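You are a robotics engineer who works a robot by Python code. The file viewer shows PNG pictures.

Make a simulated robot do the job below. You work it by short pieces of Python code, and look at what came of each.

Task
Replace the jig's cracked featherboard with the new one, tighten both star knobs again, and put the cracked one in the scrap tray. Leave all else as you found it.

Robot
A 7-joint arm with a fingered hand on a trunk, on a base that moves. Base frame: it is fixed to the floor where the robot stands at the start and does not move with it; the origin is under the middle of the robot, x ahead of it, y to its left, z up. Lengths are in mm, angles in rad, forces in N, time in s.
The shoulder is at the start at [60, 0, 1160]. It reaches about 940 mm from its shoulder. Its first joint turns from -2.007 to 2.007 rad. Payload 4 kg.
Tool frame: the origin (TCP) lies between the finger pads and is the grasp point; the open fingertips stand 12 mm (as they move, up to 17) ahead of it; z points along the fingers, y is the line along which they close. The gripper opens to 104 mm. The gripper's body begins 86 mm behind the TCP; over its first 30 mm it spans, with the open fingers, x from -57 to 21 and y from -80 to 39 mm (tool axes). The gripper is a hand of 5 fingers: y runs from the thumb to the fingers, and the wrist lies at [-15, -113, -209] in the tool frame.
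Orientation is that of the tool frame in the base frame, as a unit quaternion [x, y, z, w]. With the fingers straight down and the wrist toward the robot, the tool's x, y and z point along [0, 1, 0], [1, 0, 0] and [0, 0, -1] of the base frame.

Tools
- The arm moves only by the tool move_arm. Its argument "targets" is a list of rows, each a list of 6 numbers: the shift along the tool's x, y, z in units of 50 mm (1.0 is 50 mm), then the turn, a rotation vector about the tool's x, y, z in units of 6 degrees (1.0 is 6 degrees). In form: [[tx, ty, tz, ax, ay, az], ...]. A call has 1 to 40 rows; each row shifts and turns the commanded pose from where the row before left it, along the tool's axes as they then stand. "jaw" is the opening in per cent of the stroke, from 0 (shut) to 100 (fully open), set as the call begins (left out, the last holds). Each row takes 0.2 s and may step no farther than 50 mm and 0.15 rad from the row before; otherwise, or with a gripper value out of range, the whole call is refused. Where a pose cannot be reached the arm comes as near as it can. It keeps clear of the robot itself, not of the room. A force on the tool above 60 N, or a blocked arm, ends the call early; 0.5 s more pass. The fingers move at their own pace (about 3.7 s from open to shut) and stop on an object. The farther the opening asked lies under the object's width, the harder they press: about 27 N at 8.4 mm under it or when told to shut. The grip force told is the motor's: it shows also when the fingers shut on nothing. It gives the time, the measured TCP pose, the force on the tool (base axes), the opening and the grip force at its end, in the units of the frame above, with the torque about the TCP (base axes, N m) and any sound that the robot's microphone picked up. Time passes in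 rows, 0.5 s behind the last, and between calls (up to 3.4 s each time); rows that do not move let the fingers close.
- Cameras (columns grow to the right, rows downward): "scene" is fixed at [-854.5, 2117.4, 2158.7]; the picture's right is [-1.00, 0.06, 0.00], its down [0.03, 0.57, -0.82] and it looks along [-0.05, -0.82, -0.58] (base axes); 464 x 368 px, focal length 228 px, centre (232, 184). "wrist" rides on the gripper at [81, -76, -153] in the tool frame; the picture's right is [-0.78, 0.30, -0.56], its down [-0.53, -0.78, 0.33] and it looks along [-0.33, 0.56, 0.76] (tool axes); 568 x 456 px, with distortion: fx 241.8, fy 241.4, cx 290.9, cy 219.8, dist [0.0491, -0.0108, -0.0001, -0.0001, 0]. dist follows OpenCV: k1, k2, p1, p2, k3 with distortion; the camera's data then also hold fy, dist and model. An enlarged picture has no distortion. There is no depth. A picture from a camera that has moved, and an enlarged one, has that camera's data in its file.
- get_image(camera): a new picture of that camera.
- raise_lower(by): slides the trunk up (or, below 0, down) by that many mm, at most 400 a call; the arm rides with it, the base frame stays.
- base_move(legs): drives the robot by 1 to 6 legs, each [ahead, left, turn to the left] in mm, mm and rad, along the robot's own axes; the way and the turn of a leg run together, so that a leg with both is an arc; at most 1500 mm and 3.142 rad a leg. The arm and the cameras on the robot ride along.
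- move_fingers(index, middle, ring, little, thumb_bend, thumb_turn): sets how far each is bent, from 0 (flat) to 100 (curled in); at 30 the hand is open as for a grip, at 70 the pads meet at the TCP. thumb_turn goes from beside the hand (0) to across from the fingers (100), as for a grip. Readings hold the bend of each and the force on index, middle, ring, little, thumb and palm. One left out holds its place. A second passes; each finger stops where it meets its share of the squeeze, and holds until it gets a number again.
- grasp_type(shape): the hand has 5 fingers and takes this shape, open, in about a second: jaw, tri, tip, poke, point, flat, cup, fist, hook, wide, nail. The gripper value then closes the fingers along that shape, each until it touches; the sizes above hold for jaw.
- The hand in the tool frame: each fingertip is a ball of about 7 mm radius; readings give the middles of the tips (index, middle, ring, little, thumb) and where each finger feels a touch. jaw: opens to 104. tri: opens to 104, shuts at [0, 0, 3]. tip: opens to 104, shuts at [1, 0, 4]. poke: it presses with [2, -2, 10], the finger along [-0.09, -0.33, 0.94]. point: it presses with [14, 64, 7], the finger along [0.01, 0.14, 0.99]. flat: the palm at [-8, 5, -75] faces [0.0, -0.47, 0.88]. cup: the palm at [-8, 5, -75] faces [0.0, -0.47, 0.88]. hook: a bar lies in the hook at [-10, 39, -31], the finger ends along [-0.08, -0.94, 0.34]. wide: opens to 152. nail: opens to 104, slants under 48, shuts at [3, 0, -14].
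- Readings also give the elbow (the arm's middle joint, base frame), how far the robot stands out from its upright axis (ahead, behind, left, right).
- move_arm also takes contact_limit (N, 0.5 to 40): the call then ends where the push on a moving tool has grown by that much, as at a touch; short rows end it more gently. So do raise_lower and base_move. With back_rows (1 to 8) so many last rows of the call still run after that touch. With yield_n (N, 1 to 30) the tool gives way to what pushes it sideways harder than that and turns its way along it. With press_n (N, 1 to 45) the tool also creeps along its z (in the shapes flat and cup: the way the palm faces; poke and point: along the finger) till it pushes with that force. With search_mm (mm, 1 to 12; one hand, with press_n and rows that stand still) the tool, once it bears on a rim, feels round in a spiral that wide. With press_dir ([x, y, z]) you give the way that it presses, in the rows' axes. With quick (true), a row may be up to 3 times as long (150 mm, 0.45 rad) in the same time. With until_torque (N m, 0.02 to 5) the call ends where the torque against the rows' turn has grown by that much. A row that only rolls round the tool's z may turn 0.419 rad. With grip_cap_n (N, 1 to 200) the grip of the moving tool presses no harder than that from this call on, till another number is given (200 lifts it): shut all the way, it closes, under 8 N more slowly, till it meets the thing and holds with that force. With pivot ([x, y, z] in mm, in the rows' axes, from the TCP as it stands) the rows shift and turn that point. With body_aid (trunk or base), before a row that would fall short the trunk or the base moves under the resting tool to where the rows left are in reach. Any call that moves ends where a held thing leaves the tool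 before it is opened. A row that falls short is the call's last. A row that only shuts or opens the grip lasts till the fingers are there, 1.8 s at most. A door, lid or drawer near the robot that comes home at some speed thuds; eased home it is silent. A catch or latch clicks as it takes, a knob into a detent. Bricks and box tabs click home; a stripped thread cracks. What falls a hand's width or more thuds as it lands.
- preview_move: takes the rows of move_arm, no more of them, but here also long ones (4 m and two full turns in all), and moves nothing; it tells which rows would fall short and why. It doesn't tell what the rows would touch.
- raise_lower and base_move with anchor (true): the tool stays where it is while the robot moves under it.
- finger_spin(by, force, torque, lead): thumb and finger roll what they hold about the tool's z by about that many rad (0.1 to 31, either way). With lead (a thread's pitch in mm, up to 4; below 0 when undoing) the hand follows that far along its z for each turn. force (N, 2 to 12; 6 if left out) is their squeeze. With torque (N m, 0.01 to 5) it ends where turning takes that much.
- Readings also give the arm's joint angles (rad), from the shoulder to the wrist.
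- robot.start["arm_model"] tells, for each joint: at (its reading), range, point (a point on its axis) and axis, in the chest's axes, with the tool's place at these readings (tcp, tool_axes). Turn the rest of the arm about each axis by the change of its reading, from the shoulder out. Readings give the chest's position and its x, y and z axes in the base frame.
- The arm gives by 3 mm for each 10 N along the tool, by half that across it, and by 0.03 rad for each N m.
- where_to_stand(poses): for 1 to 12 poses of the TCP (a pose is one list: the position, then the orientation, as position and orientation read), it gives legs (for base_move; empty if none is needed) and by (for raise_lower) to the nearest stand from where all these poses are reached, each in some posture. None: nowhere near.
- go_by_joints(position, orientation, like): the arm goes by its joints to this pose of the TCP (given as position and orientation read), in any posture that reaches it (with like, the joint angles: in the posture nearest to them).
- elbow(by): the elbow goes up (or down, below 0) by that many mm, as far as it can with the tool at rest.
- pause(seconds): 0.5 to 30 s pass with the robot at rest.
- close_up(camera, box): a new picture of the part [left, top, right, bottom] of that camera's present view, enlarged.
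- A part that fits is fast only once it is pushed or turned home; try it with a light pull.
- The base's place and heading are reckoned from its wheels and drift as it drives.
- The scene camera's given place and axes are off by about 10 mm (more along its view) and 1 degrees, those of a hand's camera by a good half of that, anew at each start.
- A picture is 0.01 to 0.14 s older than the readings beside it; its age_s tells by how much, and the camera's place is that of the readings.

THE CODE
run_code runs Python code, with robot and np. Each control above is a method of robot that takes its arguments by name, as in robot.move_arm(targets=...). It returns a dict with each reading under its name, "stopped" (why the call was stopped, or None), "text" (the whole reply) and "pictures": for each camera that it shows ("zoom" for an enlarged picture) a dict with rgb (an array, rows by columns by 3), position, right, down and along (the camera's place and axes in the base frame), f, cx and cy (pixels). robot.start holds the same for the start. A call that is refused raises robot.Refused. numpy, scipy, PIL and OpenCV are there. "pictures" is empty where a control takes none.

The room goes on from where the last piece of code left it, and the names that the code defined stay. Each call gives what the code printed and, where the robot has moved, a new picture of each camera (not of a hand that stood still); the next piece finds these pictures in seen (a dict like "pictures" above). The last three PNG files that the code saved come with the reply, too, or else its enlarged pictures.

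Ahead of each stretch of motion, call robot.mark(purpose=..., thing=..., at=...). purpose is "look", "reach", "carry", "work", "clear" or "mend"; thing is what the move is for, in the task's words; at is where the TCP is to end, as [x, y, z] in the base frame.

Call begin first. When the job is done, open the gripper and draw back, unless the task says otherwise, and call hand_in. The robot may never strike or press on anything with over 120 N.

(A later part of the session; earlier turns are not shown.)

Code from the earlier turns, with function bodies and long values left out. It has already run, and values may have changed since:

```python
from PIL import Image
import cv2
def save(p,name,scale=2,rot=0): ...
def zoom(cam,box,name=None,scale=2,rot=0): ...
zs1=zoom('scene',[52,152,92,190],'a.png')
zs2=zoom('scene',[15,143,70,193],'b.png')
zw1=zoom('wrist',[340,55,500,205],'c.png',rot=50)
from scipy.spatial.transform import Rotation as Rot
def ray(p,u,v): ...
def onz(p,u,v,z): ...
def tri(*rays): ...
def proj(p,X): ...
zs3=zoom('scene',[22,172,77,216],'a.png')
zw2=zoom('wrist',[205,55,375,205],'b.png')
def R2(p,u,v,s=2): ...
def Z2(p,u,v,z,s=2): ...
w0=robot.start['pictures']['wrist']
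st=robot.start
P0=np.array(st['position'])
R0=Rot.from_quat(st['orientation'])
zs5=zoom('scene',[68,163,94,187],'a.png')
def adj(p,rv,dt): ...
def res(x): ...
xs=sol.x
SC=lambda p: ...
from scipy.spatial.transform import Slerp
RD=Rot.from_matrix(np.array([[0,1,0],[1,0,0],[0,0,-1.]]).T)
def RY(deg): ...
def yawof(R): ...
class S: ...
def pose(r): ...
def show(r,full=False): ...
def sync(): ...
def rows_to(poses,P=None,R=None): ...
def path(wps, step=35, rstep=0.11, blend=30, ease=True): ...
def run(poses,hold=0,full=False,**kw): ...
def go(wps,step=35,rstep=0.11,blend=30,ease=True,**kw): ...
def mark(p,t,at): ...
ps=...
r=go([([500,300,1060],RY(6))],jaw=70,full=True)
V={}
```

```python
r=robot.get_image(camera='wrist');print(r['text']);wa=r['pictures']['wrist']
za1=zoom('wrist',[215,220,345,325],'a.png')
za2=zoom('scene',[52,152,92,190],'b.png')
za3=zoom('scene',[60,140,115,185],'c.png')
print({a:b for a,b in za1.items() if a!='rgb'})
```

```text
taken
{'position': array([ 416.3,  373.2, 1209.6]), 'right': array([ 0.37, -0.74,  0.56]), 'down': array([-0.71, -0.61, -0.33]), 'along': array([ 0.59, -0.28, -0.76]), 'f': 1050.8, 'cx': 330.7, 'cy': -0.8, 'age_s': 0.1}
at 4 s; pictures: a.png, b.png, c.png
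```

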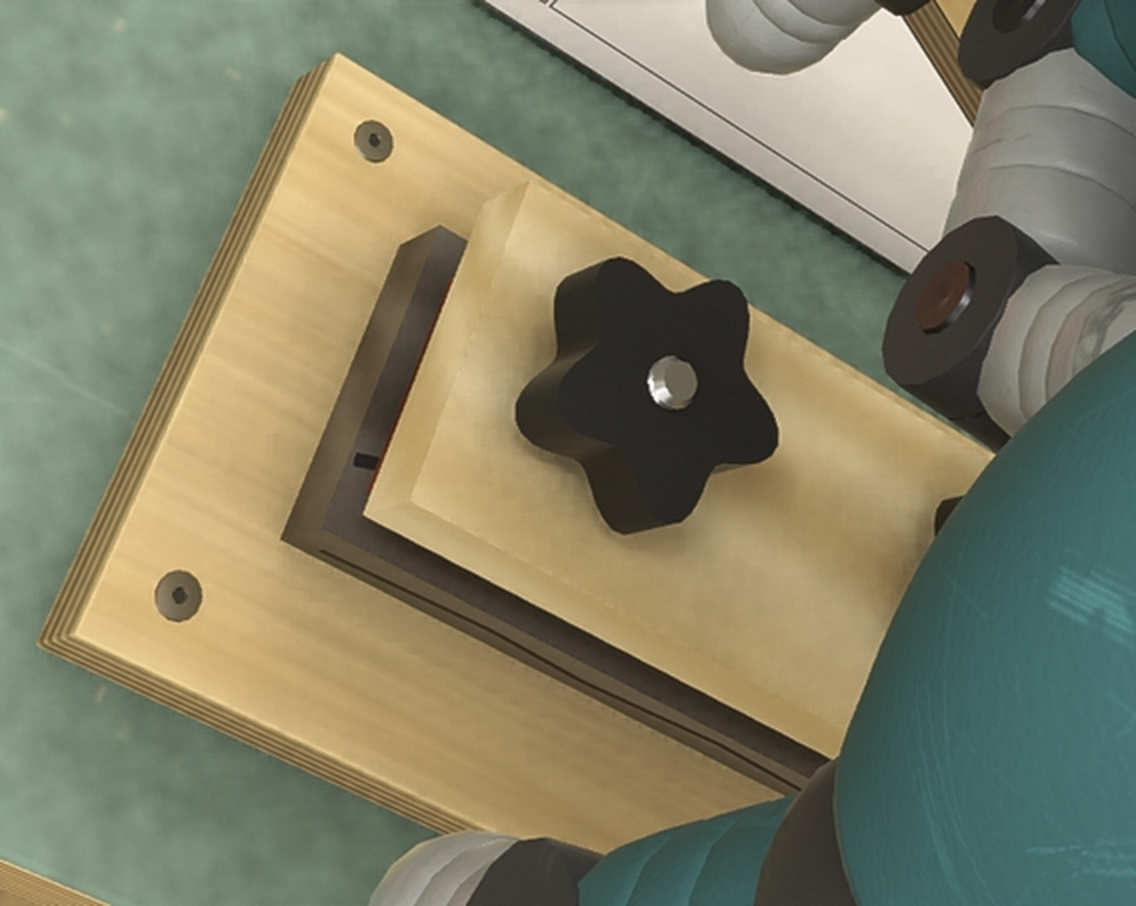

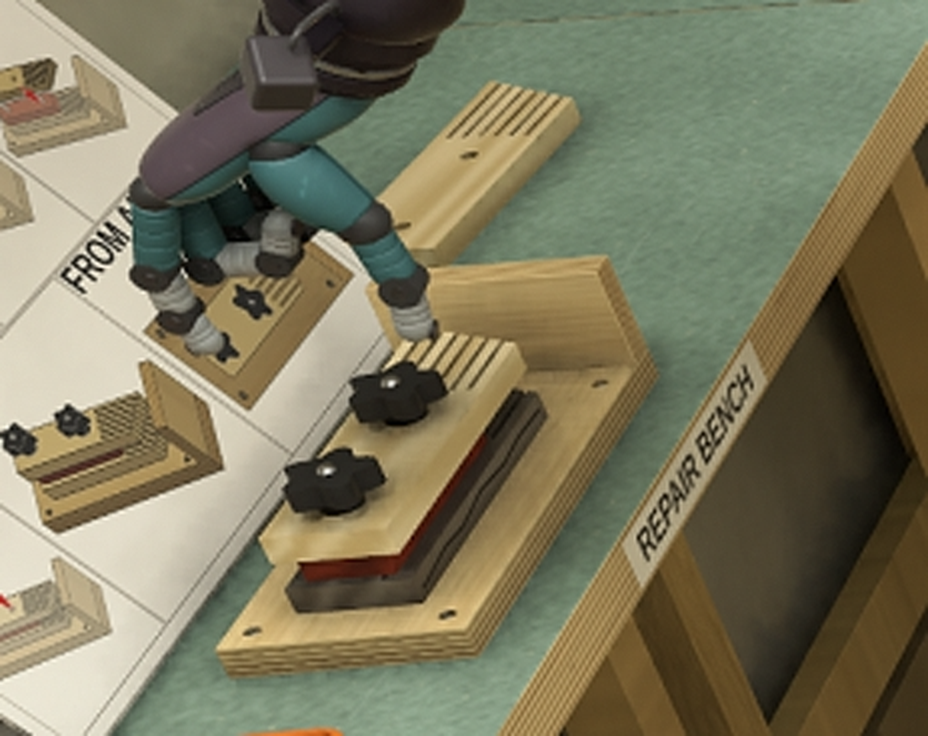

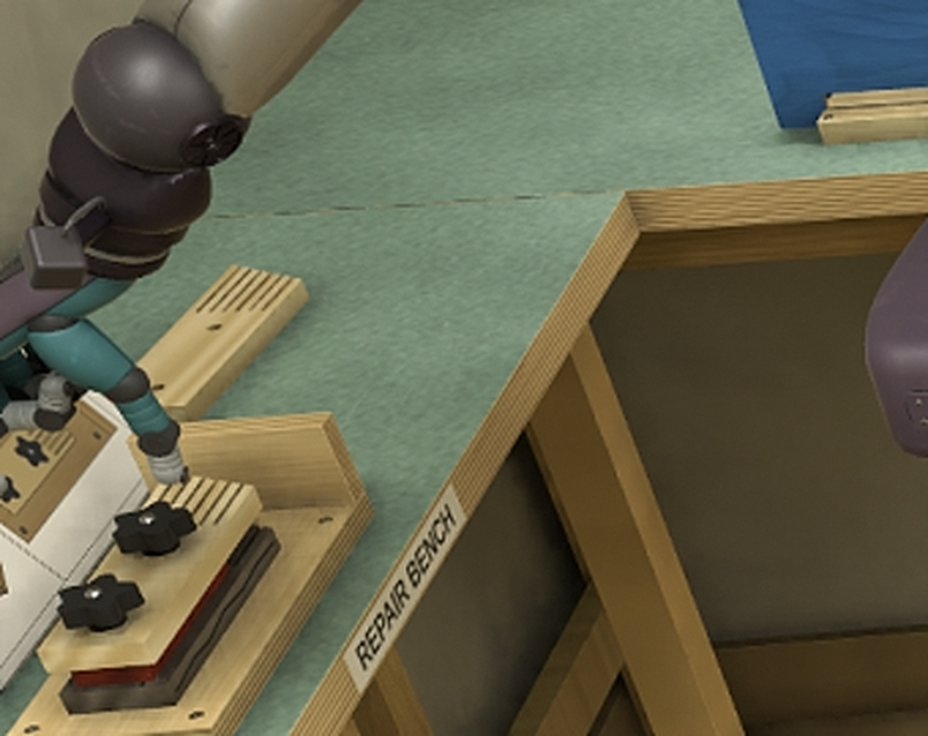

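```python
def mosaic(n=3):
    base=robot.get_image(camera='wrist')['pictures']['wrist']
    f=241.8*n;W,H=568*n,456*n;cx,cy=290.9*n,219.8*n
    acc=np.zeros((H,W,3));wt=np.zeros((H,W))
    bw,bh=568/n*1.12,456/n*1.12
    for i in range(n):
        for j in range(n):
            l=(568-bw)*i/(n-1);t=(456-bh)*j/(n-1)
            z=zoom('wrist',[l,t,l+bw,t+bh])
            s=f/z['f'];M=np.array([[s,0,cx-s*z['cx']],[0,s,cy-s*z['cy']]])
            h,w=z['rgb'].shape[:2]
            m=np.minimum(np.minimum(np.arange(w)+1,w-np.arange(w))[None,:],np.minimum(np.arange(h)+1,h-np.arange(h))[:,None]).astype(np.float32)
            mw=cv2.warpAffine(m,M,(W,H))
            acc+=cv2.warpAffine(z['rgb'].astype(np.float32),M,(W,H),flags=cv2.INTER_CUBIC,borderMode=cv2.BORDER_REPLICATE)*mw[...,None];wt+=mw
    q={k:np.array(base[k]) for k in('position','right','down','along')}
    q.update(rgb=np.clip(acc/np.maximum(wt,1e-6)[...,None],0,255).astype(np.uint8),f=f,cx=cx,cy=cy)
    q['read']={k:v for k,v in S.last.items() if k!='pictures'}
    return q
M={}
M['a']=mosaic();save(M['a'],'a.png',1)
np.set_printoptions(precision=4)
print(wa['position'],wa['along'],V['a']['pictures']['wrist']['position'],V['a']['pictures']['wrist']['along'])
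np.set_printoptions(precision=2)
for n,a,b in [('stud1',(327,468),(676,381)),('screw far',(253,631),(373,141)),('screw near',(447,614),(179,596)),('base c',(220,651),(336,54)),('base c2',(470,630),(73,636)),('top c',(387,530),(412,500)),('top c2',(261,537),(529,182))]:
    print(n,tri(R2(SC(za2),*a),R2(adj(za1,xs[6:9],xs[9:]),*b)),tri(R2(SC(za2),*a),R2(za1,*b)))
```

```text
Traceback (most recent call last):
  File "code11", line 22, in <module>
    print(wa['position'],wa['along'],V['a']['pictures']['wrist']['position'],V['a']['pictures']['wrist']['along'])
                                     ~~~~~~~~~~~~~~~~~~^^^^^^^^^
KeyError: 'wrist'
at 4 s; pictures: a.png
```

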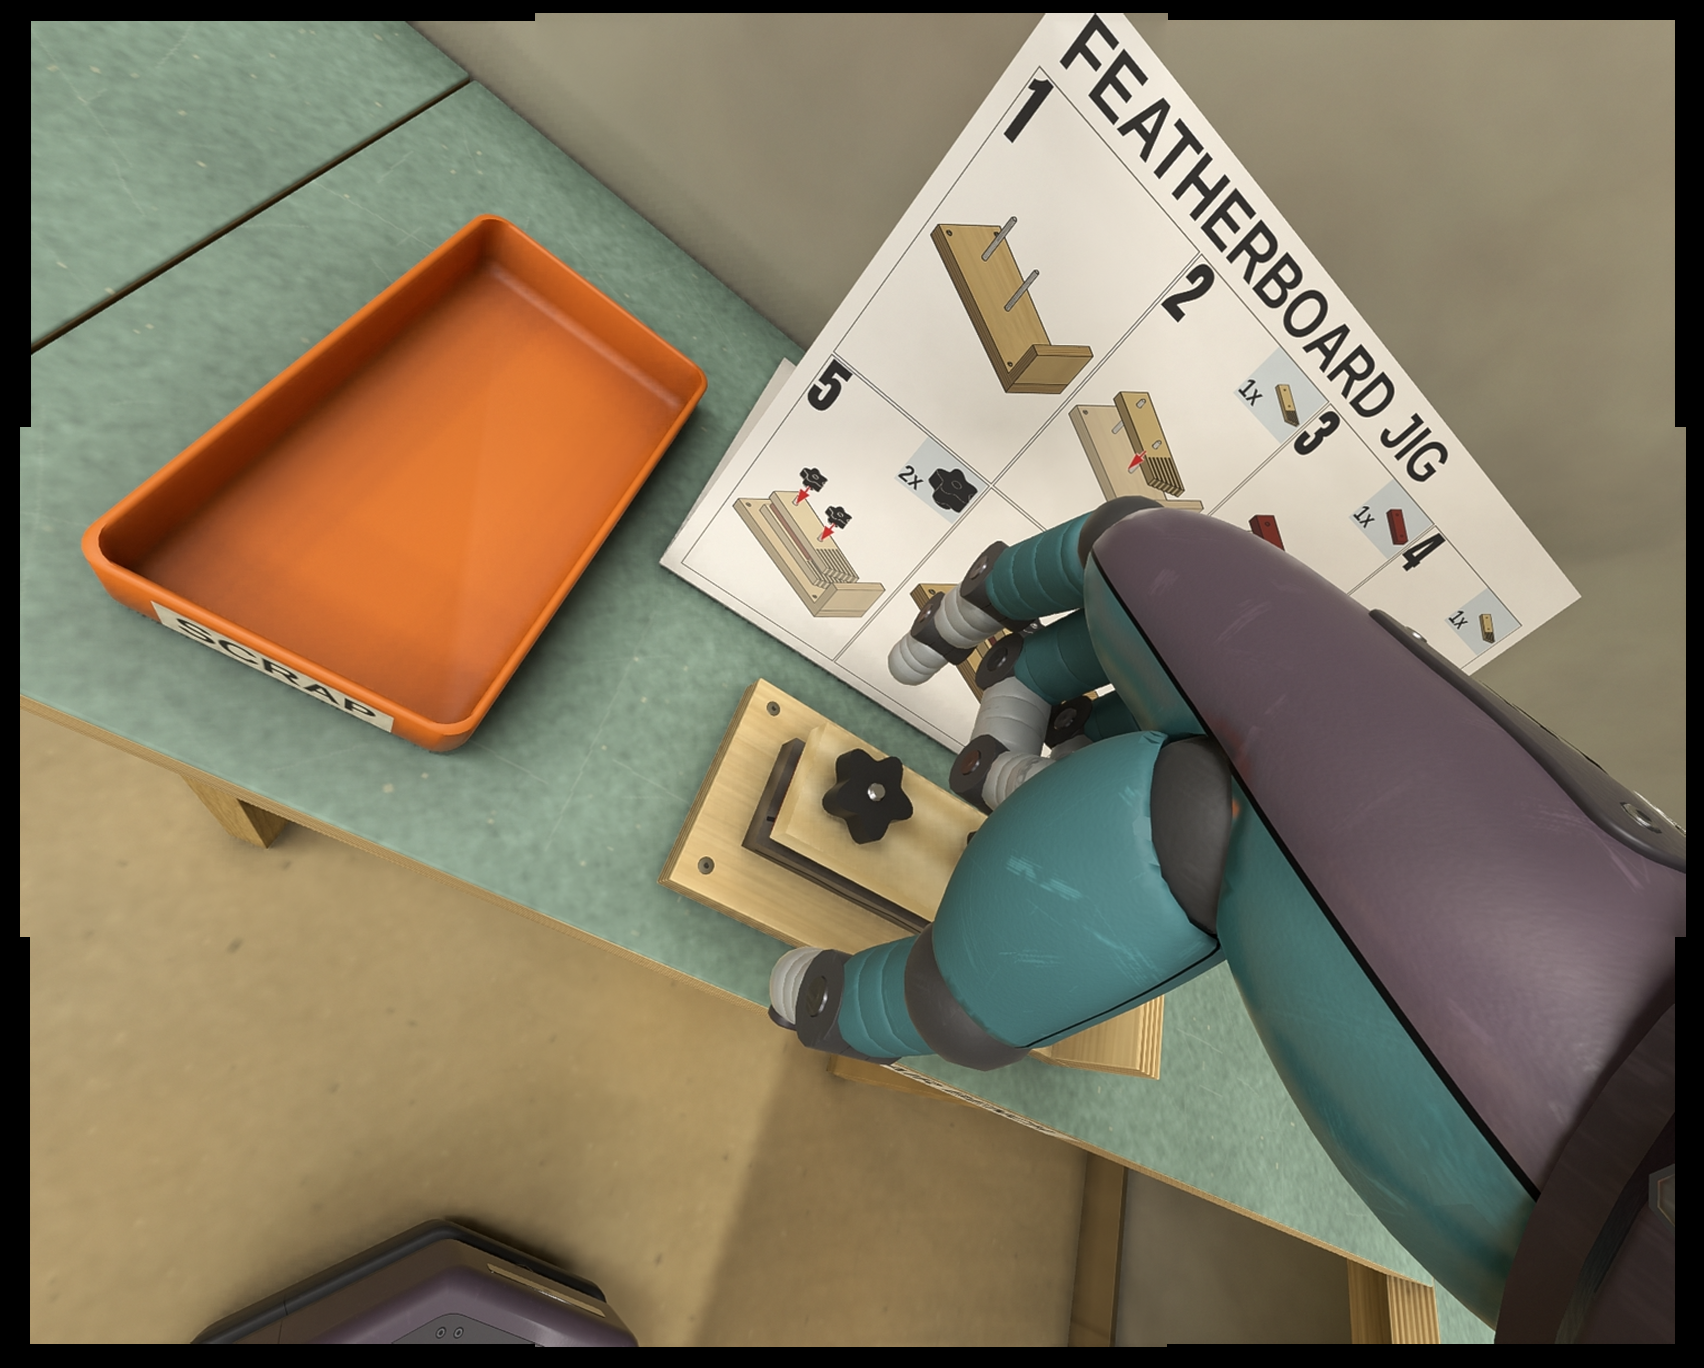

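```python
for n,a,b in [('stud1',(327,468),(676,381)),('screw far',(253,631),(373,141)),('screw near',(447,614),(179,596)),('base c',(220,651),(336,54)),('base c2',(470,630),(73,636)),('top c',(387,530),(412,500)),('top c2',(261,537),(529,182))]:
    print(n,tri(R2(SC(za2),*a),R2(adj(za1,xs[6:9],xs[9:]),*b)),tri(R2(SC(za2),*a),R2(za1,*b)))
print('sheet corner',tri(R2(zw2,860,590),ray(M['a'],660,563)), tri(R2(zw2,903,284),ray(M['a'],785,358)))
Pa,Ra=pose(V['a']);ta=Pa+Ra.apply(np.array(V['a']['fingertips']));print(proj(M['a'],ta),proj(SC(za2),ta)*2)
for p,r in((w0,st),(wa,V['a'])):
    P,R=pose(r);print(R.inv().apply(p['position']-P),[list(np.round(R.inv().apply(p[k]),4)) for k in('right','down','along')])
```

```text
stud1 (array([565.5572, 245.2813, 944.3927]), [0.8647791982523928, 0.8647791982523054]) (array([565.9121, 245.1703, 944.3216]), [1.092088421506101, 1.0920884215059699])
screw far (array([603.5212, 288.5739, 880.1542]), [0.5110073722875967, 0.5110073722877433]) (array([602.7878, 290.4261, 881.5143]), [1.162603320016407, 1.1626033200162411])
screw near (array([518.6771, 277.7212, 879.1685]), [0.11828491197056962, 0.11828491197038174]) (array([517.4454, 279.1758, 880.2132]), [0.00689959647549484, 0.00689959647534488])
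base c (array([613.2086, 302.1785, 878.6572]), [1.2489512524515818, 1.2489512524517665]) (array([612.2792, 304.355 , 880.3228]), [1.9982431042386657, 1.9982431042386617])
base c2 (array([505.1117, 287.9122, 876.1517]), [0.9142394256003696, 0.9142394256003774]) (array([503.6254, 289.5765, 877.3893]), [0.7204656088225802, 0.7204656088226624])
top c (array([536.1622, 265.9062, 921.2443]), [0.3741998238904237, 0.3741998238908413]) (array([535.5149, 266.71  , 921.793 ]), [0.3428763765068654, 0.34287637650710795])
top c2 (array([589.0884, 274.3468, 925.0534]), [0.840556460719187, 0.8405564607193037]) (array([588.8475, 275.4425, 925.8525]), [1.3840948079361834, 1.3840948079357343])
sheet corner (array([636.859 , 382.9413, 875.0358]), [1.4005890923845803, 1.4005890923842996]) (array([828.041 , 407.5216, 874.5844]), [0.9565108320668153, 0.9565108320667346])
[[ 907.1985  675.6957]
 [1028.5011  797.8758]
 [1104.115   835.288 ]
 [1169.4513  862.1904]
 [ 807.5276  976.5952]] [[211.2253 342.3567]
 [283.1714 227.0939]
 [295.3629 195.8165]
 [302.5061 169.5204]
 [415.6045 324.7526]]
[  80.2849  -77.4151 -152.1044] [[np.float64(-0.7762), np.float64(0.2962), np.float64(-0.5567)], [np.float64(-0.5351), np.float64(-0.7764), np.float64(0.333)], [np.float64(-0.3336), np.float64(0.5563), np.float64(0.7611)]]
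[  80.7532  -74.8141 -153.1416] [[np.float64(-0.7761), np.float64(0.2962), np.float64(-0.5568)], [np.float64(-0.5353), np.float64(-0.7762), np.float64(0.3332)], [np.float64(-0.3336), np.float64(0.5565), np.float64(0.7609)]]
at 4 s; pictures: none, as the robot has not moved
```

```python
np.set_printoptions(precision=2)
def topview(p,c,z,half=(40,40),s=10,name=None,grid=10,marks=()):
    # picture: up = +x, left = +y
    hx,hy=half;H,W=int(2*hx*s),int(2*hy*s)
    vv,uu=np.mgrid[0:H,0:W]
    X=np.stack([c[0]+hx-vv/s,c[1]+hy-uu/s,np.full((H,W),float(z))],-1).reshape(-1,3)
    uv=proj(p,X).reshape(H,W,2).astype(np.float32)
    im=cv2.remap(p['rgb'],uv[...,0],uv[...,1],cv2.INTER_CUBIC)
    raw=im.copy()
    if name:
        im=(255*(im/255.)**0.6).astype(np.uint8)
        ov=im.copy()
        for x in np.arange(np.ceil((c[0]-hx)/grid)*grid,c[0]+hx,grid):
            v=int(round((c[0]+hx-x)*s));cv2.line(ov,(0,v),(W,v),(0,255,255),1);cv2.putText(im,'%d'%x,(2,v-2),0,0.4,(255,0,0),1);cv2.putText(ov,'%d'%x,(2,v-2),0,0.4,(255,0,0),1)
        for y in np.arange(np.ceil((c[1]-hy)/grid)*grid,c[1]+hy,grid):
            u=int(round((c[1]+hy-y)*s));cv2.line(ov,(u,0),(u,H),(0,255,255),1);cv2.putText(im,'%d'%y,(u+2,12),0,0.4,(255,0,0),1);cv2.putText(ov,'%d'%y,(u+2,12),0,0.4,(255,0,0),1)
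        im=cv2.addWeighted(im,0.7,ov,0.3,0)
        for m in marks: cv2.drawMarker(im,(int(round((c[1]+hy-m[1])*s)),int(round((c[0]+hx-m[0])*s))),(255,0,0),cv2.MARKER_CROSS,14,1)
        Image.fromarray(im).save(name)
    return raw
za4=zoom('wrist',[255,238,325,294])
topview(za4,(566,245),942,name='a.png')
save((255*(za4['rgb']/255.)**0.5).astype(np.uint8),'b.png')
```

```text
at 4 s; pictures: a.png, b.png
```

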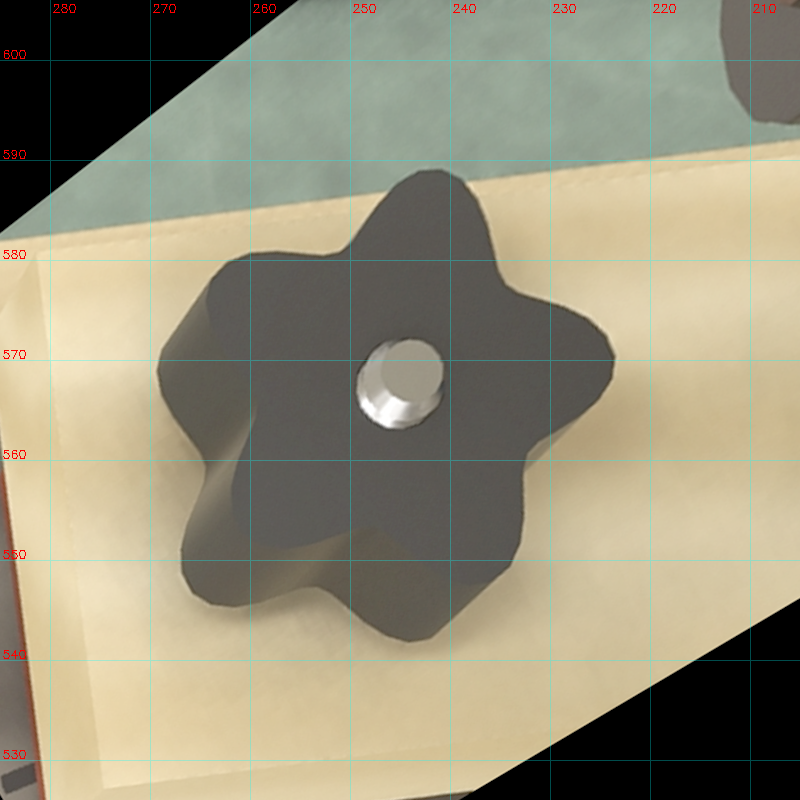

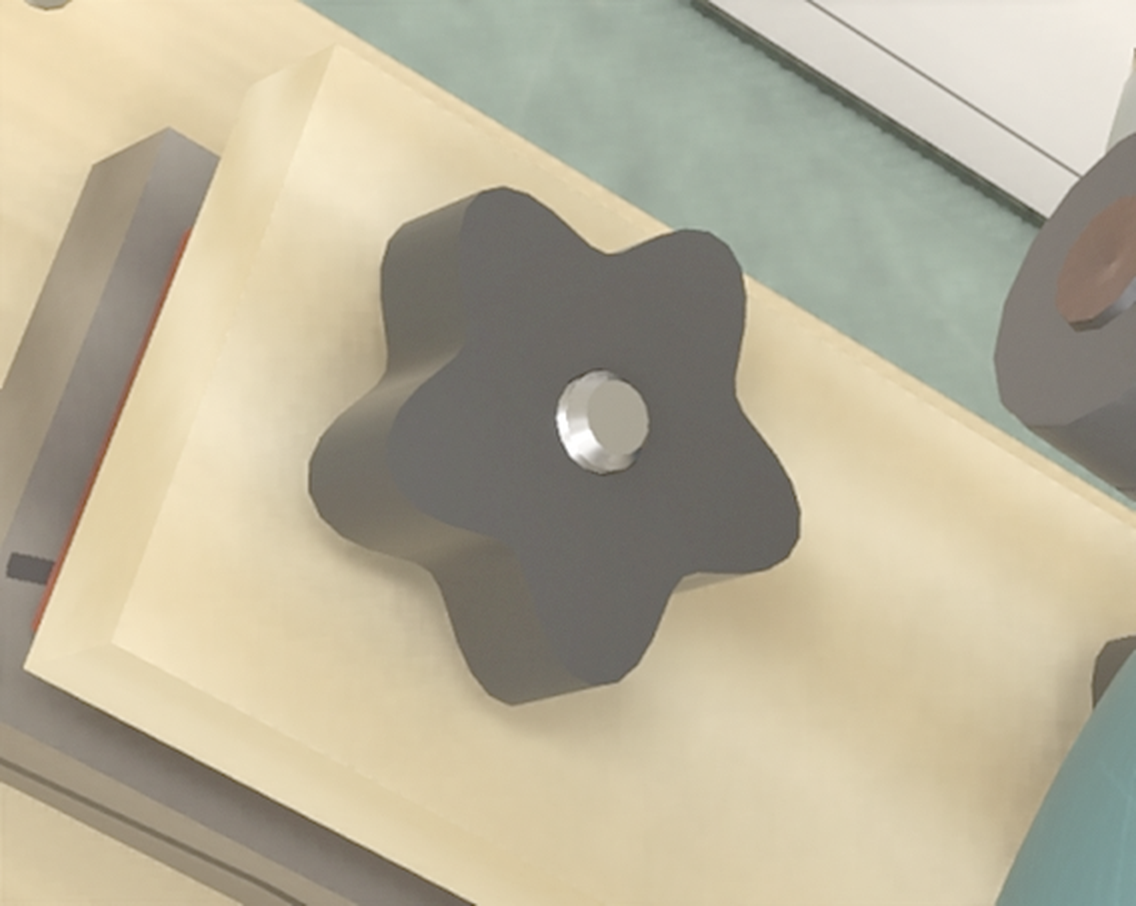

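```python
mark('reach','first star knob',[566,245,936])
r=go([([562,248,1005],RY(6)),([566,245,985],RY(6))],jaw=62,full=True)
M['b']=mosaic();save(M['b'],'a.png',1)
zb1=zoom('wrist',[200,225,330,330],'b.png')
zb2=zoom('scene',[52,152,92,190],'c.png')
P,R=pose(r);print(R.inv().apply(M['b']['position']-P))
```

```text
clock: 6.3
position: [566.7, 243.5, 984.5]
orientation: [0.669, 0.743, 0.002, 0.0]
ft_force: [0.2, 0.9, 0.2]
wrist_torque: [0.01, -0.01, 0.01]
width: 65.6
grip_force: 0.1
shape: tip
bend: [45.0, 93.0, 95.0, 96.0, 44.0, 100.0]
finger forces: [0.0, 0.1, 0.1, 0.1, 0.0, 0.0]
fingertips: [[0.1, 39.1, 4.1], [-9.6, -4.0, -47.4], [-24.3, -6.4, -55.0], [-35.1, -7.9, -60.8], [-0.4, -39.8, 2.7]]
joint angles: [-0.737, 0.644, -0.311, 1.745, -0.393, 0.192, 0.805]
elbow: [215.5, 141.7, 1441.8]
joints allow a turn about the tool's z of: [2.618, -3.142]
trunk travel left (down, up): [-740.0, 250.0]
robot x, y, heading: [1.3, -2.5, 0.003]
stands out: [622.0, 276.0, 277.0, 276.0]
chest position: [0.8, 3.0, 1160.2]
chest axes: [[1.0, 0.0, -0.0013], [0.0, 1.0, -0.0015], [0.0013, 0.0015, 1.0]]
   meas-cmd [ 0.7 -1.5 -0.5] [ 0.17 -0.15  0.  ]
[  81.18  -74.41 -152.31]
at 6 s; pictures: scene, wrist, a.png, b.png, c.png
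```

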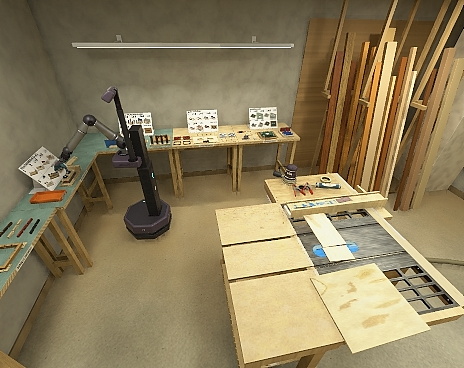

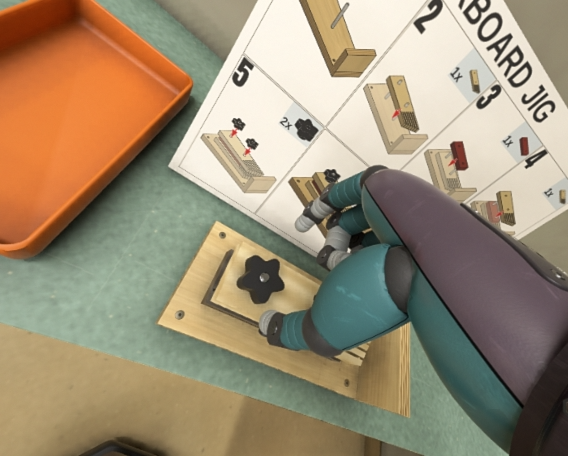

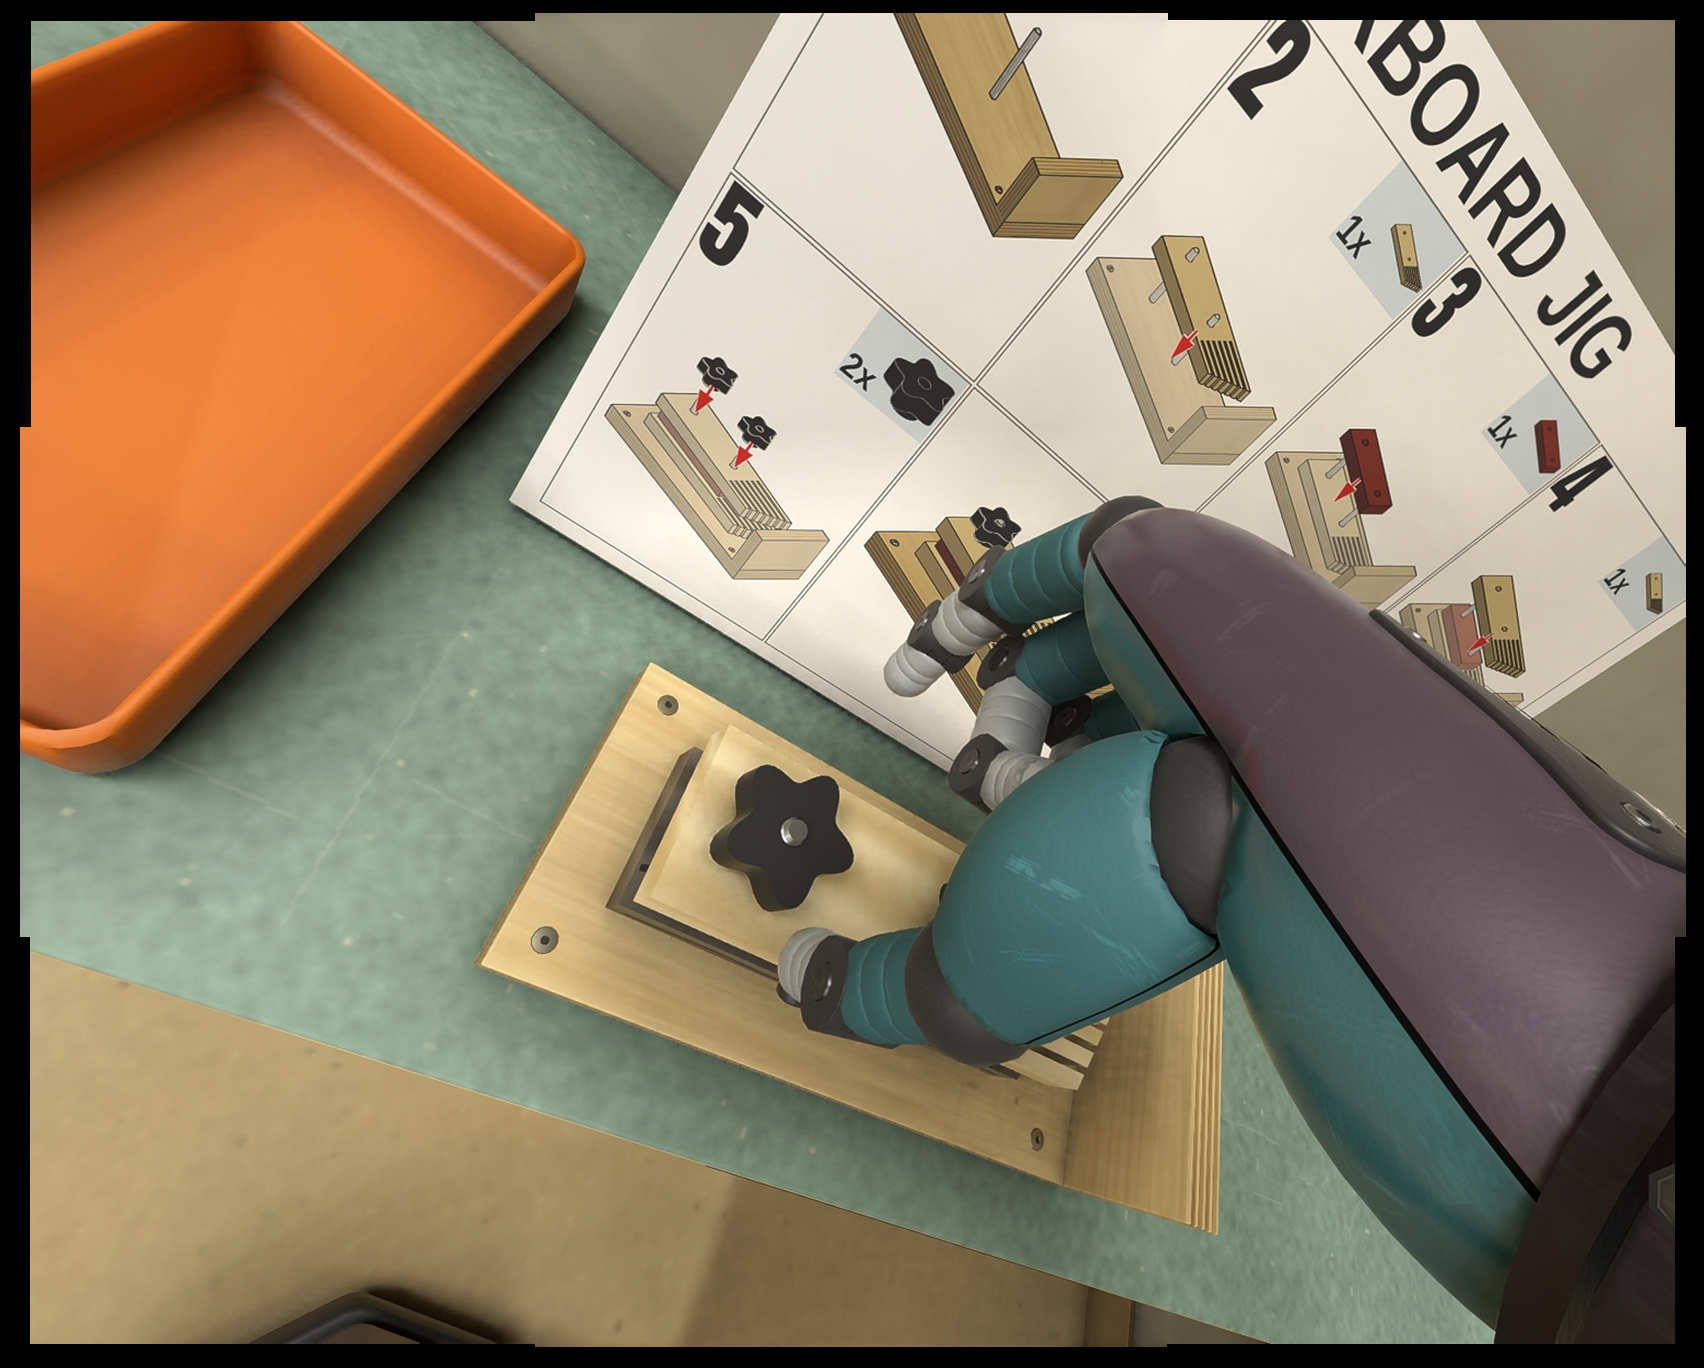

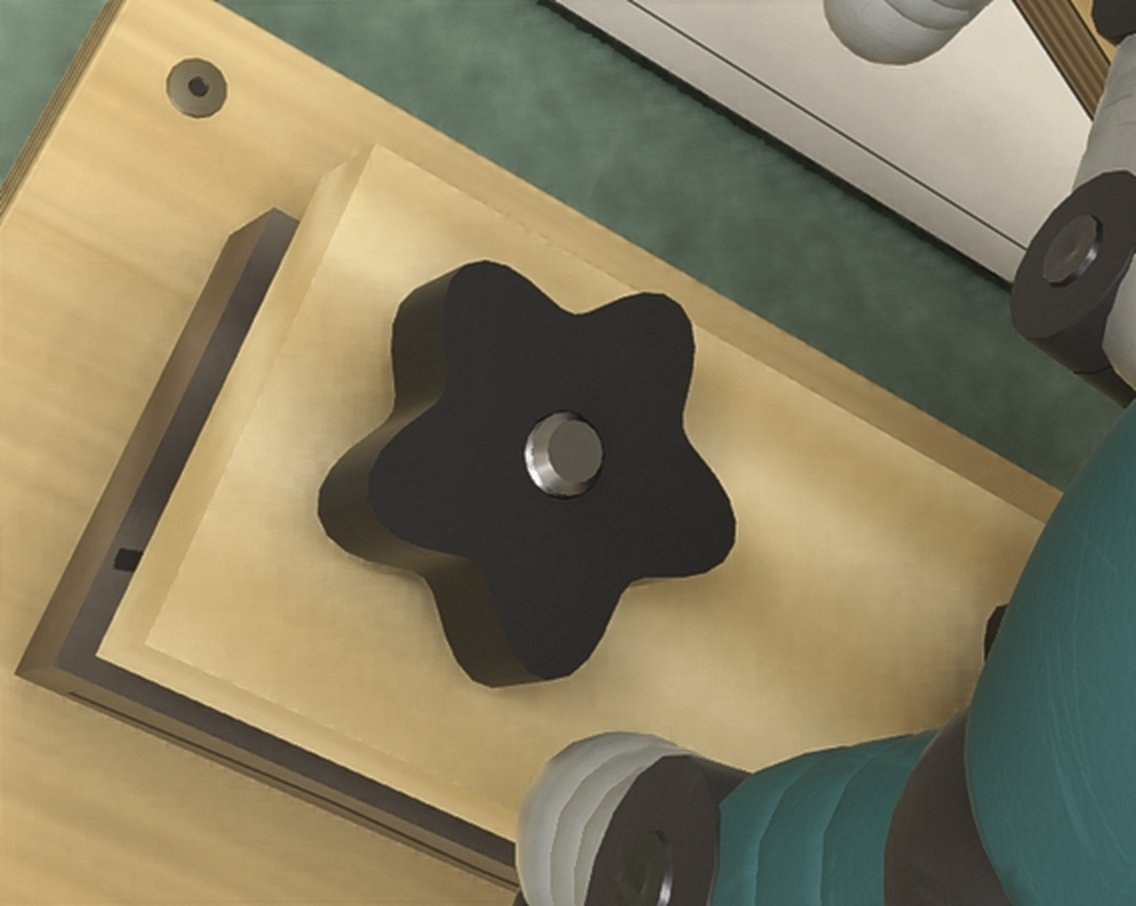

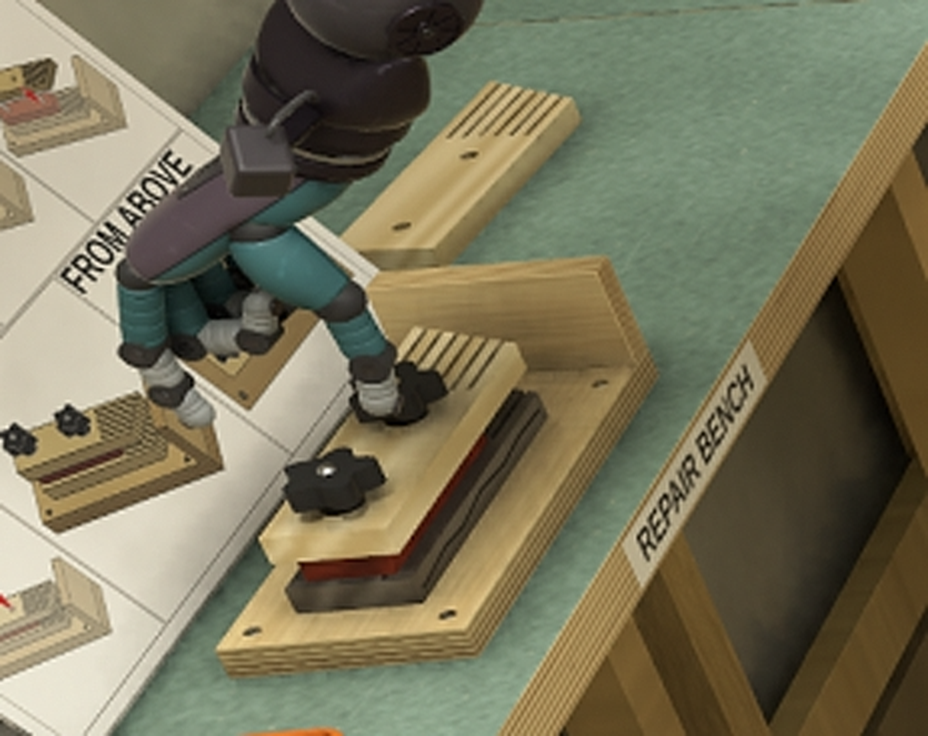

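```python
from scipy.sparse import lil_matrix
def camR(p):
    U,_,Vt=np.linalg.svd(np.array([p['right'],p['down'],p['along']]).T);return Rot.from_matrix(U@Vt)
def withpose(p,C,Rc):
    q=dict(p);m=Rc.as_matrix();q.update(position=np.array(C),right=m[:,0],down=m[:,1],along=m[:,2]);return q
def gray(p):
    if 'g' not in p: p['g']=cv2.GaussianBlur(cv2.cvtColor(p['rgb'],cv2.COLOR_RGB2GRAY).astype(np.float32),(0,0),0.8)
    return p['g']
for k in M: gray(M[k])
for p in (zw1,zw2): gray(p)
HAND=np.array([[740,900],[840,640],[980,520],[1140,470],[1704,740],[1704,1368],[1480,1368],[1220,1010],[1000,1100],[740,1060]],np.int32)
def inhand(uv): return cv2.pointPolygonTest(HAND,(float(uv[0]),float(uv[1])),True)>-10
def patch(p,X,n,h,res):
    a=np.cross(n,[0.1,1,0]);a/=np.linalg.norm(a);b=np.cross(n,a)
    vv,uu=np.mgrid[-h:h+1,-h:h+1]*res
    uv=proj(p,(X+uu[...,None]*a+vv[...,None]*b).reshape(-1,3)).reshape(2*h+1,2*h+1,2).astype(np.float32)
    g=cv2.remap(gray(p),uv[...,0],uv[...,1],cv2.INTER_LINEAR)
    return g-cv2.GaussianBlur(g,(0,0),5),a,b
def match(pref,pnew,X,n,search=8,res=0.5,h=14,thr=0.7):
    sp=int(search/res)
    t,a,b=patch(pref,X,n,h+8,res);t=t[8:-8,8:-8];s,_,_=patch(pnew,X,n,h+sp,res)
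    c=cv2.matchTemplate(s,t,cv2.TM_CCOEFF_NORMED);_,m,_,(x,y)=cv2.minMaxLoc(c)
    if m<thr or x in(0,2*sp) or y in(0,2*sp): return None
    g=np.array([c[y,x+1]-c[y,x-1],c[y+1,x]-c[y-1,x]])/2
    hxy=(c[y+1,x+1]+c[y-1,x-1]-c[y+1,x-1]-c[y-1,x+1])/4
    H=np.array([[c[y,x+1]+c[y,x-1]-2*m,hxy],[hxy,c[y+1,x]+c[y-1,x]-2*m]])
    if np.linalg.eigvalsh(H).max()>-0.015: return None
    d=-np.linalg.solve(H,g)
    if np.abs(d).max()>1.2: return None
    return proj(pnew,X+(x+d[0]-sp)*res*a+(y+d[1]-sp)*res*b)[0]
# sheet plane from triangulated marks
sp_=[tri(ray(M['a'],*a),ray(M['b'],*b))[0] for a,b in [((660,563),(510,500)),((836,354),(735,171)),((989,487),(973,385)),((1329,401),(1470,254)),((835,660),(765,640))]]
print(np.array(sp_))
c0=np.mean(sp_,0);nS=np.linalg.svd(sp_-c0)[2][2];nS*=np.sign(nS[2]);print(c0,nS)
print(tri(ray(M['a'],389,789),ray(M['b'],67,812)),tri(ray(M['a'],773,708),ray(M['b'],668,705)),tri(ray(M['a'],706,865),ray(M['b'],544,940)))
for k,c in(('a',[500,300,1060]),('b',[566,245,985])):
    R=pose(M[k]['read'])[1];print(RY(6).inv().apply(M[k]['position']-c),R.inv().apply(M[k]['position']-c))
```

```text
[[ 641.56  382.1   865.85]
 [ 711.38  380.06  991.35]
 [ 728.88  278.17  986.23]
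 [ 799.81  185.95 1108.08]
 [ 664.56  269.26  865.68]]
[709.24 299.11 963.44] [-0.88 -0.15  0.45]
(array([488.15, 409.76, 815.11]), [1.4545969868822473, 1.4545969868824145]) (array([607.84, 288.51, 873.71]), [0.9056107492229944, 0.9056107492230234]) (array([516.55, 278.8 , 881.62]), [1.1125123917624846, 1.1125123917626156])
[  81.55  -75.59 -149.6 ] [  81.1   -75.19 -150.04]
[  79.2   -74.33 -151.8 ] [  79.61  -73.88 -151.81]
at 6 s; pictures: none, as the robot has not moved
```

```python
UP=np.array([0,0,1.])
def onplane(p,u,v,c,n):
    o,d=ray(p,u,v);return o+d*((c-o)@n)/(d@n)
PTS=[] # dict X,n,ref,obs{view:(x,y) normalised}
def nrm(p,uv): return np.array([(uv[0]-p['cx'])/p['f'],(uv[1]-p['cy'])/p['f']])
def addpts(k,poly,c,n,num,q=0.02,md=22,p=None):
    p=M[k] if p is None else p;mask=np.zeros(gray(p).shape,np.uint8);cv2.fillPoly(mask,[np.array(poly,np.int32)],255);cv2.fillPoly(mask,[HAND],0)
    for uv in cv2.goodFeaturesToTrack(gray(p),num,q,md,mask=mask,blockSize=7)[:,0]:
        PTS.append(dict(X=onplane(p,*uv,np.array(c,float),n),n=n,ref=k,obs={k:(nrm(p,uv),0.4/725)},tag='sheet' if n[2]<0.9 else ('bench' if c[2]<870 else 'base')))
addpts('a',[(690,560),(1060,30),(1120,30),(1560,600),(900,690)],c0,nS,120)
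addpts('b',[(60,820),(160,790),(470,520),(620,610),(440,960),(480,1040),(60,930)],[0,0,864],UP,60,md=28)
def track(k,p,search=8,hand=True,thr=0.7,cur=None):
    n=0;H,W=p['rgb'].shape[:2];gray(p)
    for t in PTS:
        if k==t.get('ref') or 'n' not in t: continue
        uv=proj(p,t['X'])[0]
        if (t['X']-p['position'])@p['along']<50 or not(50<uv[0]<W-50 and 50<uv[1]<H-50) or (hand and inhand(uv)): continue
        pr=CUR(t['ref']);x=t['obs'][t['ref']][0];Xr=onplane(pr,x[0]*pr['f']+pr['cx'],x[1]*pr['f']+pr['cy'],t['X'],t['n'])
        m=match(pr,p,Xr,t['n'],search,thr=thr)
        if m is not None: t['obs'][k]=(nrm(p,m),0.4/725);n+=1
    return n
EST={}
def CUR(k,p=None):
    p=M[k] if p is None else p
    return withpose(p,*EST[k]) if k in EST else p
M['0']=dict(zw1);M['0']['read']={k:v for k,v in st.items() if k!='pictures'}
print(track('b',M['b']),track('a',M['a']),track('0',zw1,12,False),track('0',zw2,12,False))
NAMED={}
def obs(name,k,p,uv,s=2,sig=None):
    u=((uv[0]+0.5)/s-0.5,(uv[1]+0.5)/s-0.5)
    if name not in NAMED: NAMED[name]=dict(obs={},tag=name,X=None,rays=[]);PTS.append(NAMED[name])
    t=NAMED[name];t['obs'][k]=(nrm(p,u),(sig or 0.8)/p['f'])
    t['rays'].append(ray(SC(p) if k=='S' else CUR(k,p),*u))
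    if len(t['rays'])>1 and (t['X'] is None or k=='S'): t['X']=tri(*t['rays'])[0]
for n,a,b,c in [('stud1',(327,468),(679,382),(576,451)),('screw far',(253,631),(373,141),(196.5,87.5)),('screw near',(447,614),(178.5,595.5),None),('base c',(220,651),(336,54),None),('base c2',(470,630),(73,636),None),('top c',(387,530),(412,500),(146,644)),('top c2',(261,537),(529,182),(376,144)),('top cb',(401,556),(363,515),(95,656)),('low cb',(421,602),(281,538),(16,674)),('low c2',(286,590),(440,226),(274,208))]:
    obs(n,'a',za1,b);obs(n,'S',za2,a,sig=1.2)
    if c: obs(n,'b',zb1,c)
obs('screw near','b',M['b'],(544,940),1);obs('base c','b',M['b'],(652,662),1)
for n,a,b in [('screw3',(600,384),(1037,1139)),('fence c',(606,255),(1217,1234))]:
    obs(n,'b',M['b'],b,1);obs(n,'S',za2,a,sig=1.2)
for n,a,b in [('bench corner',(699,573),(131,601)),('sheet foot',(112,367),(903,284))]:
    obs(n,'0',zw2,b);obs(n,'S',zs3,a,sig=1.2)
obs('sheet foot','a',M['a'],(785,358),1)
for n,a,b,c in [('x1',(475,466),(989,487),(973,385)),('x2',(605,697),(680,567),(541,501)),('x3',(671,604),(835,660),(765,640)),('sheet TR',(464,47),(1581,596),None)]:
    obs(n,'a',M['a'],b,1);obs(n,'S',zs2,a,sig=1.2)
    if c: obs(n,'b',M['b'],c,1)
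TC=np.array([81,-76,-153.]);RC=Rot.from_matrix(np.array([[-0.7761,0.2962,-0.5568],[-0.5352,-0.7763,0.3331],[-0.3336,0.5564,0.761]]).T)
class CAL: rv=np.zeros(3);dt=np.zeros(3);pp=np.zeros(2)
def BA(verbose=True):
    keys=list(M.keys())+['S'];ki={k:i for i,k in enumerate(keys)}
    pts=[t for t in PTS if len(t['obs'])>1 and t['X'] is not None]
    C0=np.array([M[k]['position'] if k!='S' else zs1['position'] for k in keys]);Rc0=Rot.concatenate([camR(M[k] if k!='S' else zs1) for k in keys])
    Rt=Rc0[:-1]*RC.inv()
    Ct=np.array([M[k]['read']['position'] for k in keys[:-1]])+Rt.apply(TC)
    oi=np.array([(ki[k],j) for j,t in enumerate(pts) for k in t['obs']]);ox=np.array([t['obs'][k][0] for t in pts for k in t['obs']]);osg=np.array([t['obs'][k][1] for t in pts for k in t['obs']])
    nb=[j for j,t in enumerate(pts) if t['tag']=='bench'];nk=len(keys);o0=9+6*nk
    isw=(oi[:,0]<nk-1)[:,None]
    X0=np.array([t['X'] for t in pts])
    def f(x):
        cam=x[9:o0].reshape(nk,6);X=x[o0:].reshape(-1,3);Rc=Rc0*Rot.from_rotvec(cam[:,:3]/1000);C=C0+cam[:,3:]
        Y=np.einsum('nji,nj->ni',Rc.as_matrix()[oi[:,0]],X[oi[:,1]]-C[oi[:,0]])
        e=(Y[:,:2]/Y[:,2:]+isw*x[7:9]/725-ox)/osg[:,None]
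        m=np.linalg.norm(e,axis=1,keepdims=True)+1e-9;e=e*np.sqrt(4*np.log1p(m*m/4))/m
        d=Rt.apply(x[3:6])
        return np.concatenate([e.ravel(),(X[nb,2]-x[6])/0.2,((X-X0)/100).ravel(),((cam[:-1,:3]-x[:3])/2.5).ravel(),((cam[:-1,3:]-d)/1.0).ravel(),((C[:-1]-Ct-d)/1.0).ravel(),cam[-1,:3]/15,cam[-1,3:]/12,x[:3]/10,x[3:6]/5,x[7:9]/0.7])
    x=np.concatenate([CAL.rv,CAL.dt,[864,0,0]]+[np.concatenate([(Rc0[i].inv()*EST[k][1]).as_rotvec()*1000,EST[k][0]-C0[i]]) if k in EST else np.zeros(6) for i,k in enumerate(keys)]+[X0.ravel()])
    import scipy.sparse as sps, scipy.sparse.linalg as spl
    lam=1e-4;r=f(x);no=len(oi)
    rowpt=np.concatenate([np.repeat(oi[:,1],2),nb,np.repeat(np.arange(len(pts)),3)]).astype(int);nr=len(rowpt)
    for it in range(60):
        Jc=np.stack([(f(x+1e-4*np.eye(1,len(x),i)[0])-r)/1e-4 for i in range(o0)],1)
        I=[];Jx=[];D=[]
        for a in range(3):
            dx=np.zeros(len(x));dx[o0+a::3]=1e-4;D.append(((f(x+dx)-r)/1e-4)[:nr]);I.append(np.arange(nr));Jx.append(rowpt*3+a)
        J=sps.hstack([sps.csr_matrix(Jc),sps.csr_matrix((np.concatenate(D),(np.concatenate(I),np.concatenate(Jx))),shape=(len(r),3*len(pts)))]).tocsr()
        A=(J.T@J).tocsc();g=J.T@r
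        for _ in range(10):
            dx=-spl.spsolve(A+lam*sps.identity(len(x),format='csc'),g);rn=f(x+dx)
            if rn@rn<r@r: break
            lam*=10
        else: break
        x=x+dx;dc=r@r-rn@rn;r=rn;lam/=5
        if dc<0.01: break
    cam=x[9:o0].reshape(nk,6);CAL.rv=x[:3];CAL.dt=x[3:6];CAL.zb=x[6];CAL.pp=x[7:9]
    for i,k in enumerate(keys): EST[k]=(C0[i]+cam[i,3:],Rc0[i]*Rot.from_rotvec(cam[i,:3]/1000))
    for t,X in zip(pts,x[o0:].reshape(-1,3)): t['X']=X
    e=np.linalg.norm(r[:2*no].reshape(-1,2),axis=1)
    print('it',it,'mount',x[:6],'bench z',x[6],'pp',x[7:9])
    if verbose:
        for i,k in enumerate(keys): print(k,(oi[:,0]==i).sum(),'med %.2f'%np.median(e[oi[:,0]==i]),cam[i],(EST[k][0]-Ct[i]) if k!='S' else '')
        for n,t in NAMED.items(): print(n,t['X'])
EST['S']=(SC(zs1)['position'],camR(SC(zs1)))
BA()
SC=lambda p:withpose(p,*EST['S'])
```

```text
67 60 60 6
it 15 mount [-15.9    3.98  -1.44  -0.5    2.73   0.72] bench z 867.3200947810661 pp [-0.1  -0.08]
a 150 med 0.12 [-15.96   4.27  -1.22   2.48  -0.87  -0.43] [ 3.72 -0.98 -0.27]
b 141 med 0.11 [-16.51   3.56  -2.69   1.9    0.38  -0.49] [ 3.33  0.8  -1.28]
0 63 med 0.16 [-16.23   4.36  -0.49   3.32  -0.23  -0.47] [ 1.87 -0.95 -1.38]
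S 18 med 0.43 [ -5.06  17.83 -10.35  -1.67   6.21  -2.32] 
stud1 [562.37 243.51 950.41]
screw far [599.61 286.35 885.64]
screw near [514.08 276.18 886.27]
base c [610.58 299.93 883.42]
base c2 [501.13 286.64 883.31]
top c [530.71 265.77 930.63]
top c2 [586.06 272.5  930.38]
top cb [530.71 265.69 914.73]
low cb [530.69 265.78 886.3 ]
low c2 [586.37 272.33 899.88]
screw3 [539.93  65.42 886.12]
fence c [532.11  31.67 943.92]
bench corner [435.25 580.19 867.25]
sheet foot [826.49 398.73 869.79]
x1 [716.34 276.54 992.25]
x2 [638.48 366.98 880.32]
x3 [651.23 268.33 881.08]
sheet TR [ 833.46  -20.78 1133.9 ]
at 6 s; pictures: none, as the robot has not moved
```

```python
zb3=zoom('wrist',[285,200,335,240],'a.png');zb4=zoom('wrist',[245,298,295,338],'b.png')
def toolcam(p,dt=None):
    return withpose(p,TC+(CAL.dt if dt is None else dt),RC*Rot.from_rotvec(CAL.rv/1000))
ft=np.array(M['b']['read']['fingertips'])
for dt in (np.zeros(3),CAL.dt):
    print(proj(toolcam(zb3,dt),ft[0])*2,proj(toolcam(zb4,dt),ft[4])*2)
def vispose(k,dt=None):
    C,Rc=EST[k];R=Rc*(RC*Rot.from_rotvec(CAL.rv/1000)).inv();return C-R.apply(TC+(CAL.dt if dt is None else dt)),R
zb5=zoom('scene',[53,165,73,181],'c.png')
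for k,p in(('0',zs5),('a',za2),('b',zb5)):
    P,R=vispose(k);print(k,P,proj(SC(p),P+R.apply(np.array(M[k]['read']['fingertips'])[[0,4]])).ravel()*2)
print(zb3['f'],zb5['f'])
```

```text
[[358.62 524.14]] [[592.87 368.08]]
[[340.25 567.99]] [[560.28 452.02]]
0 [ 255.8   490.3  1036.05] [313.49 645.15 768.45 619.45]
a [ 500.56  299.5  1057.37] [210.1  352.58 414.74 336.6 ]
b [567.16 244.48 983.89] [315.15 397.77 612.52 372.34]
2731.7 3650.8
at 6 s; pictures: a.png, b.png, c.png
```

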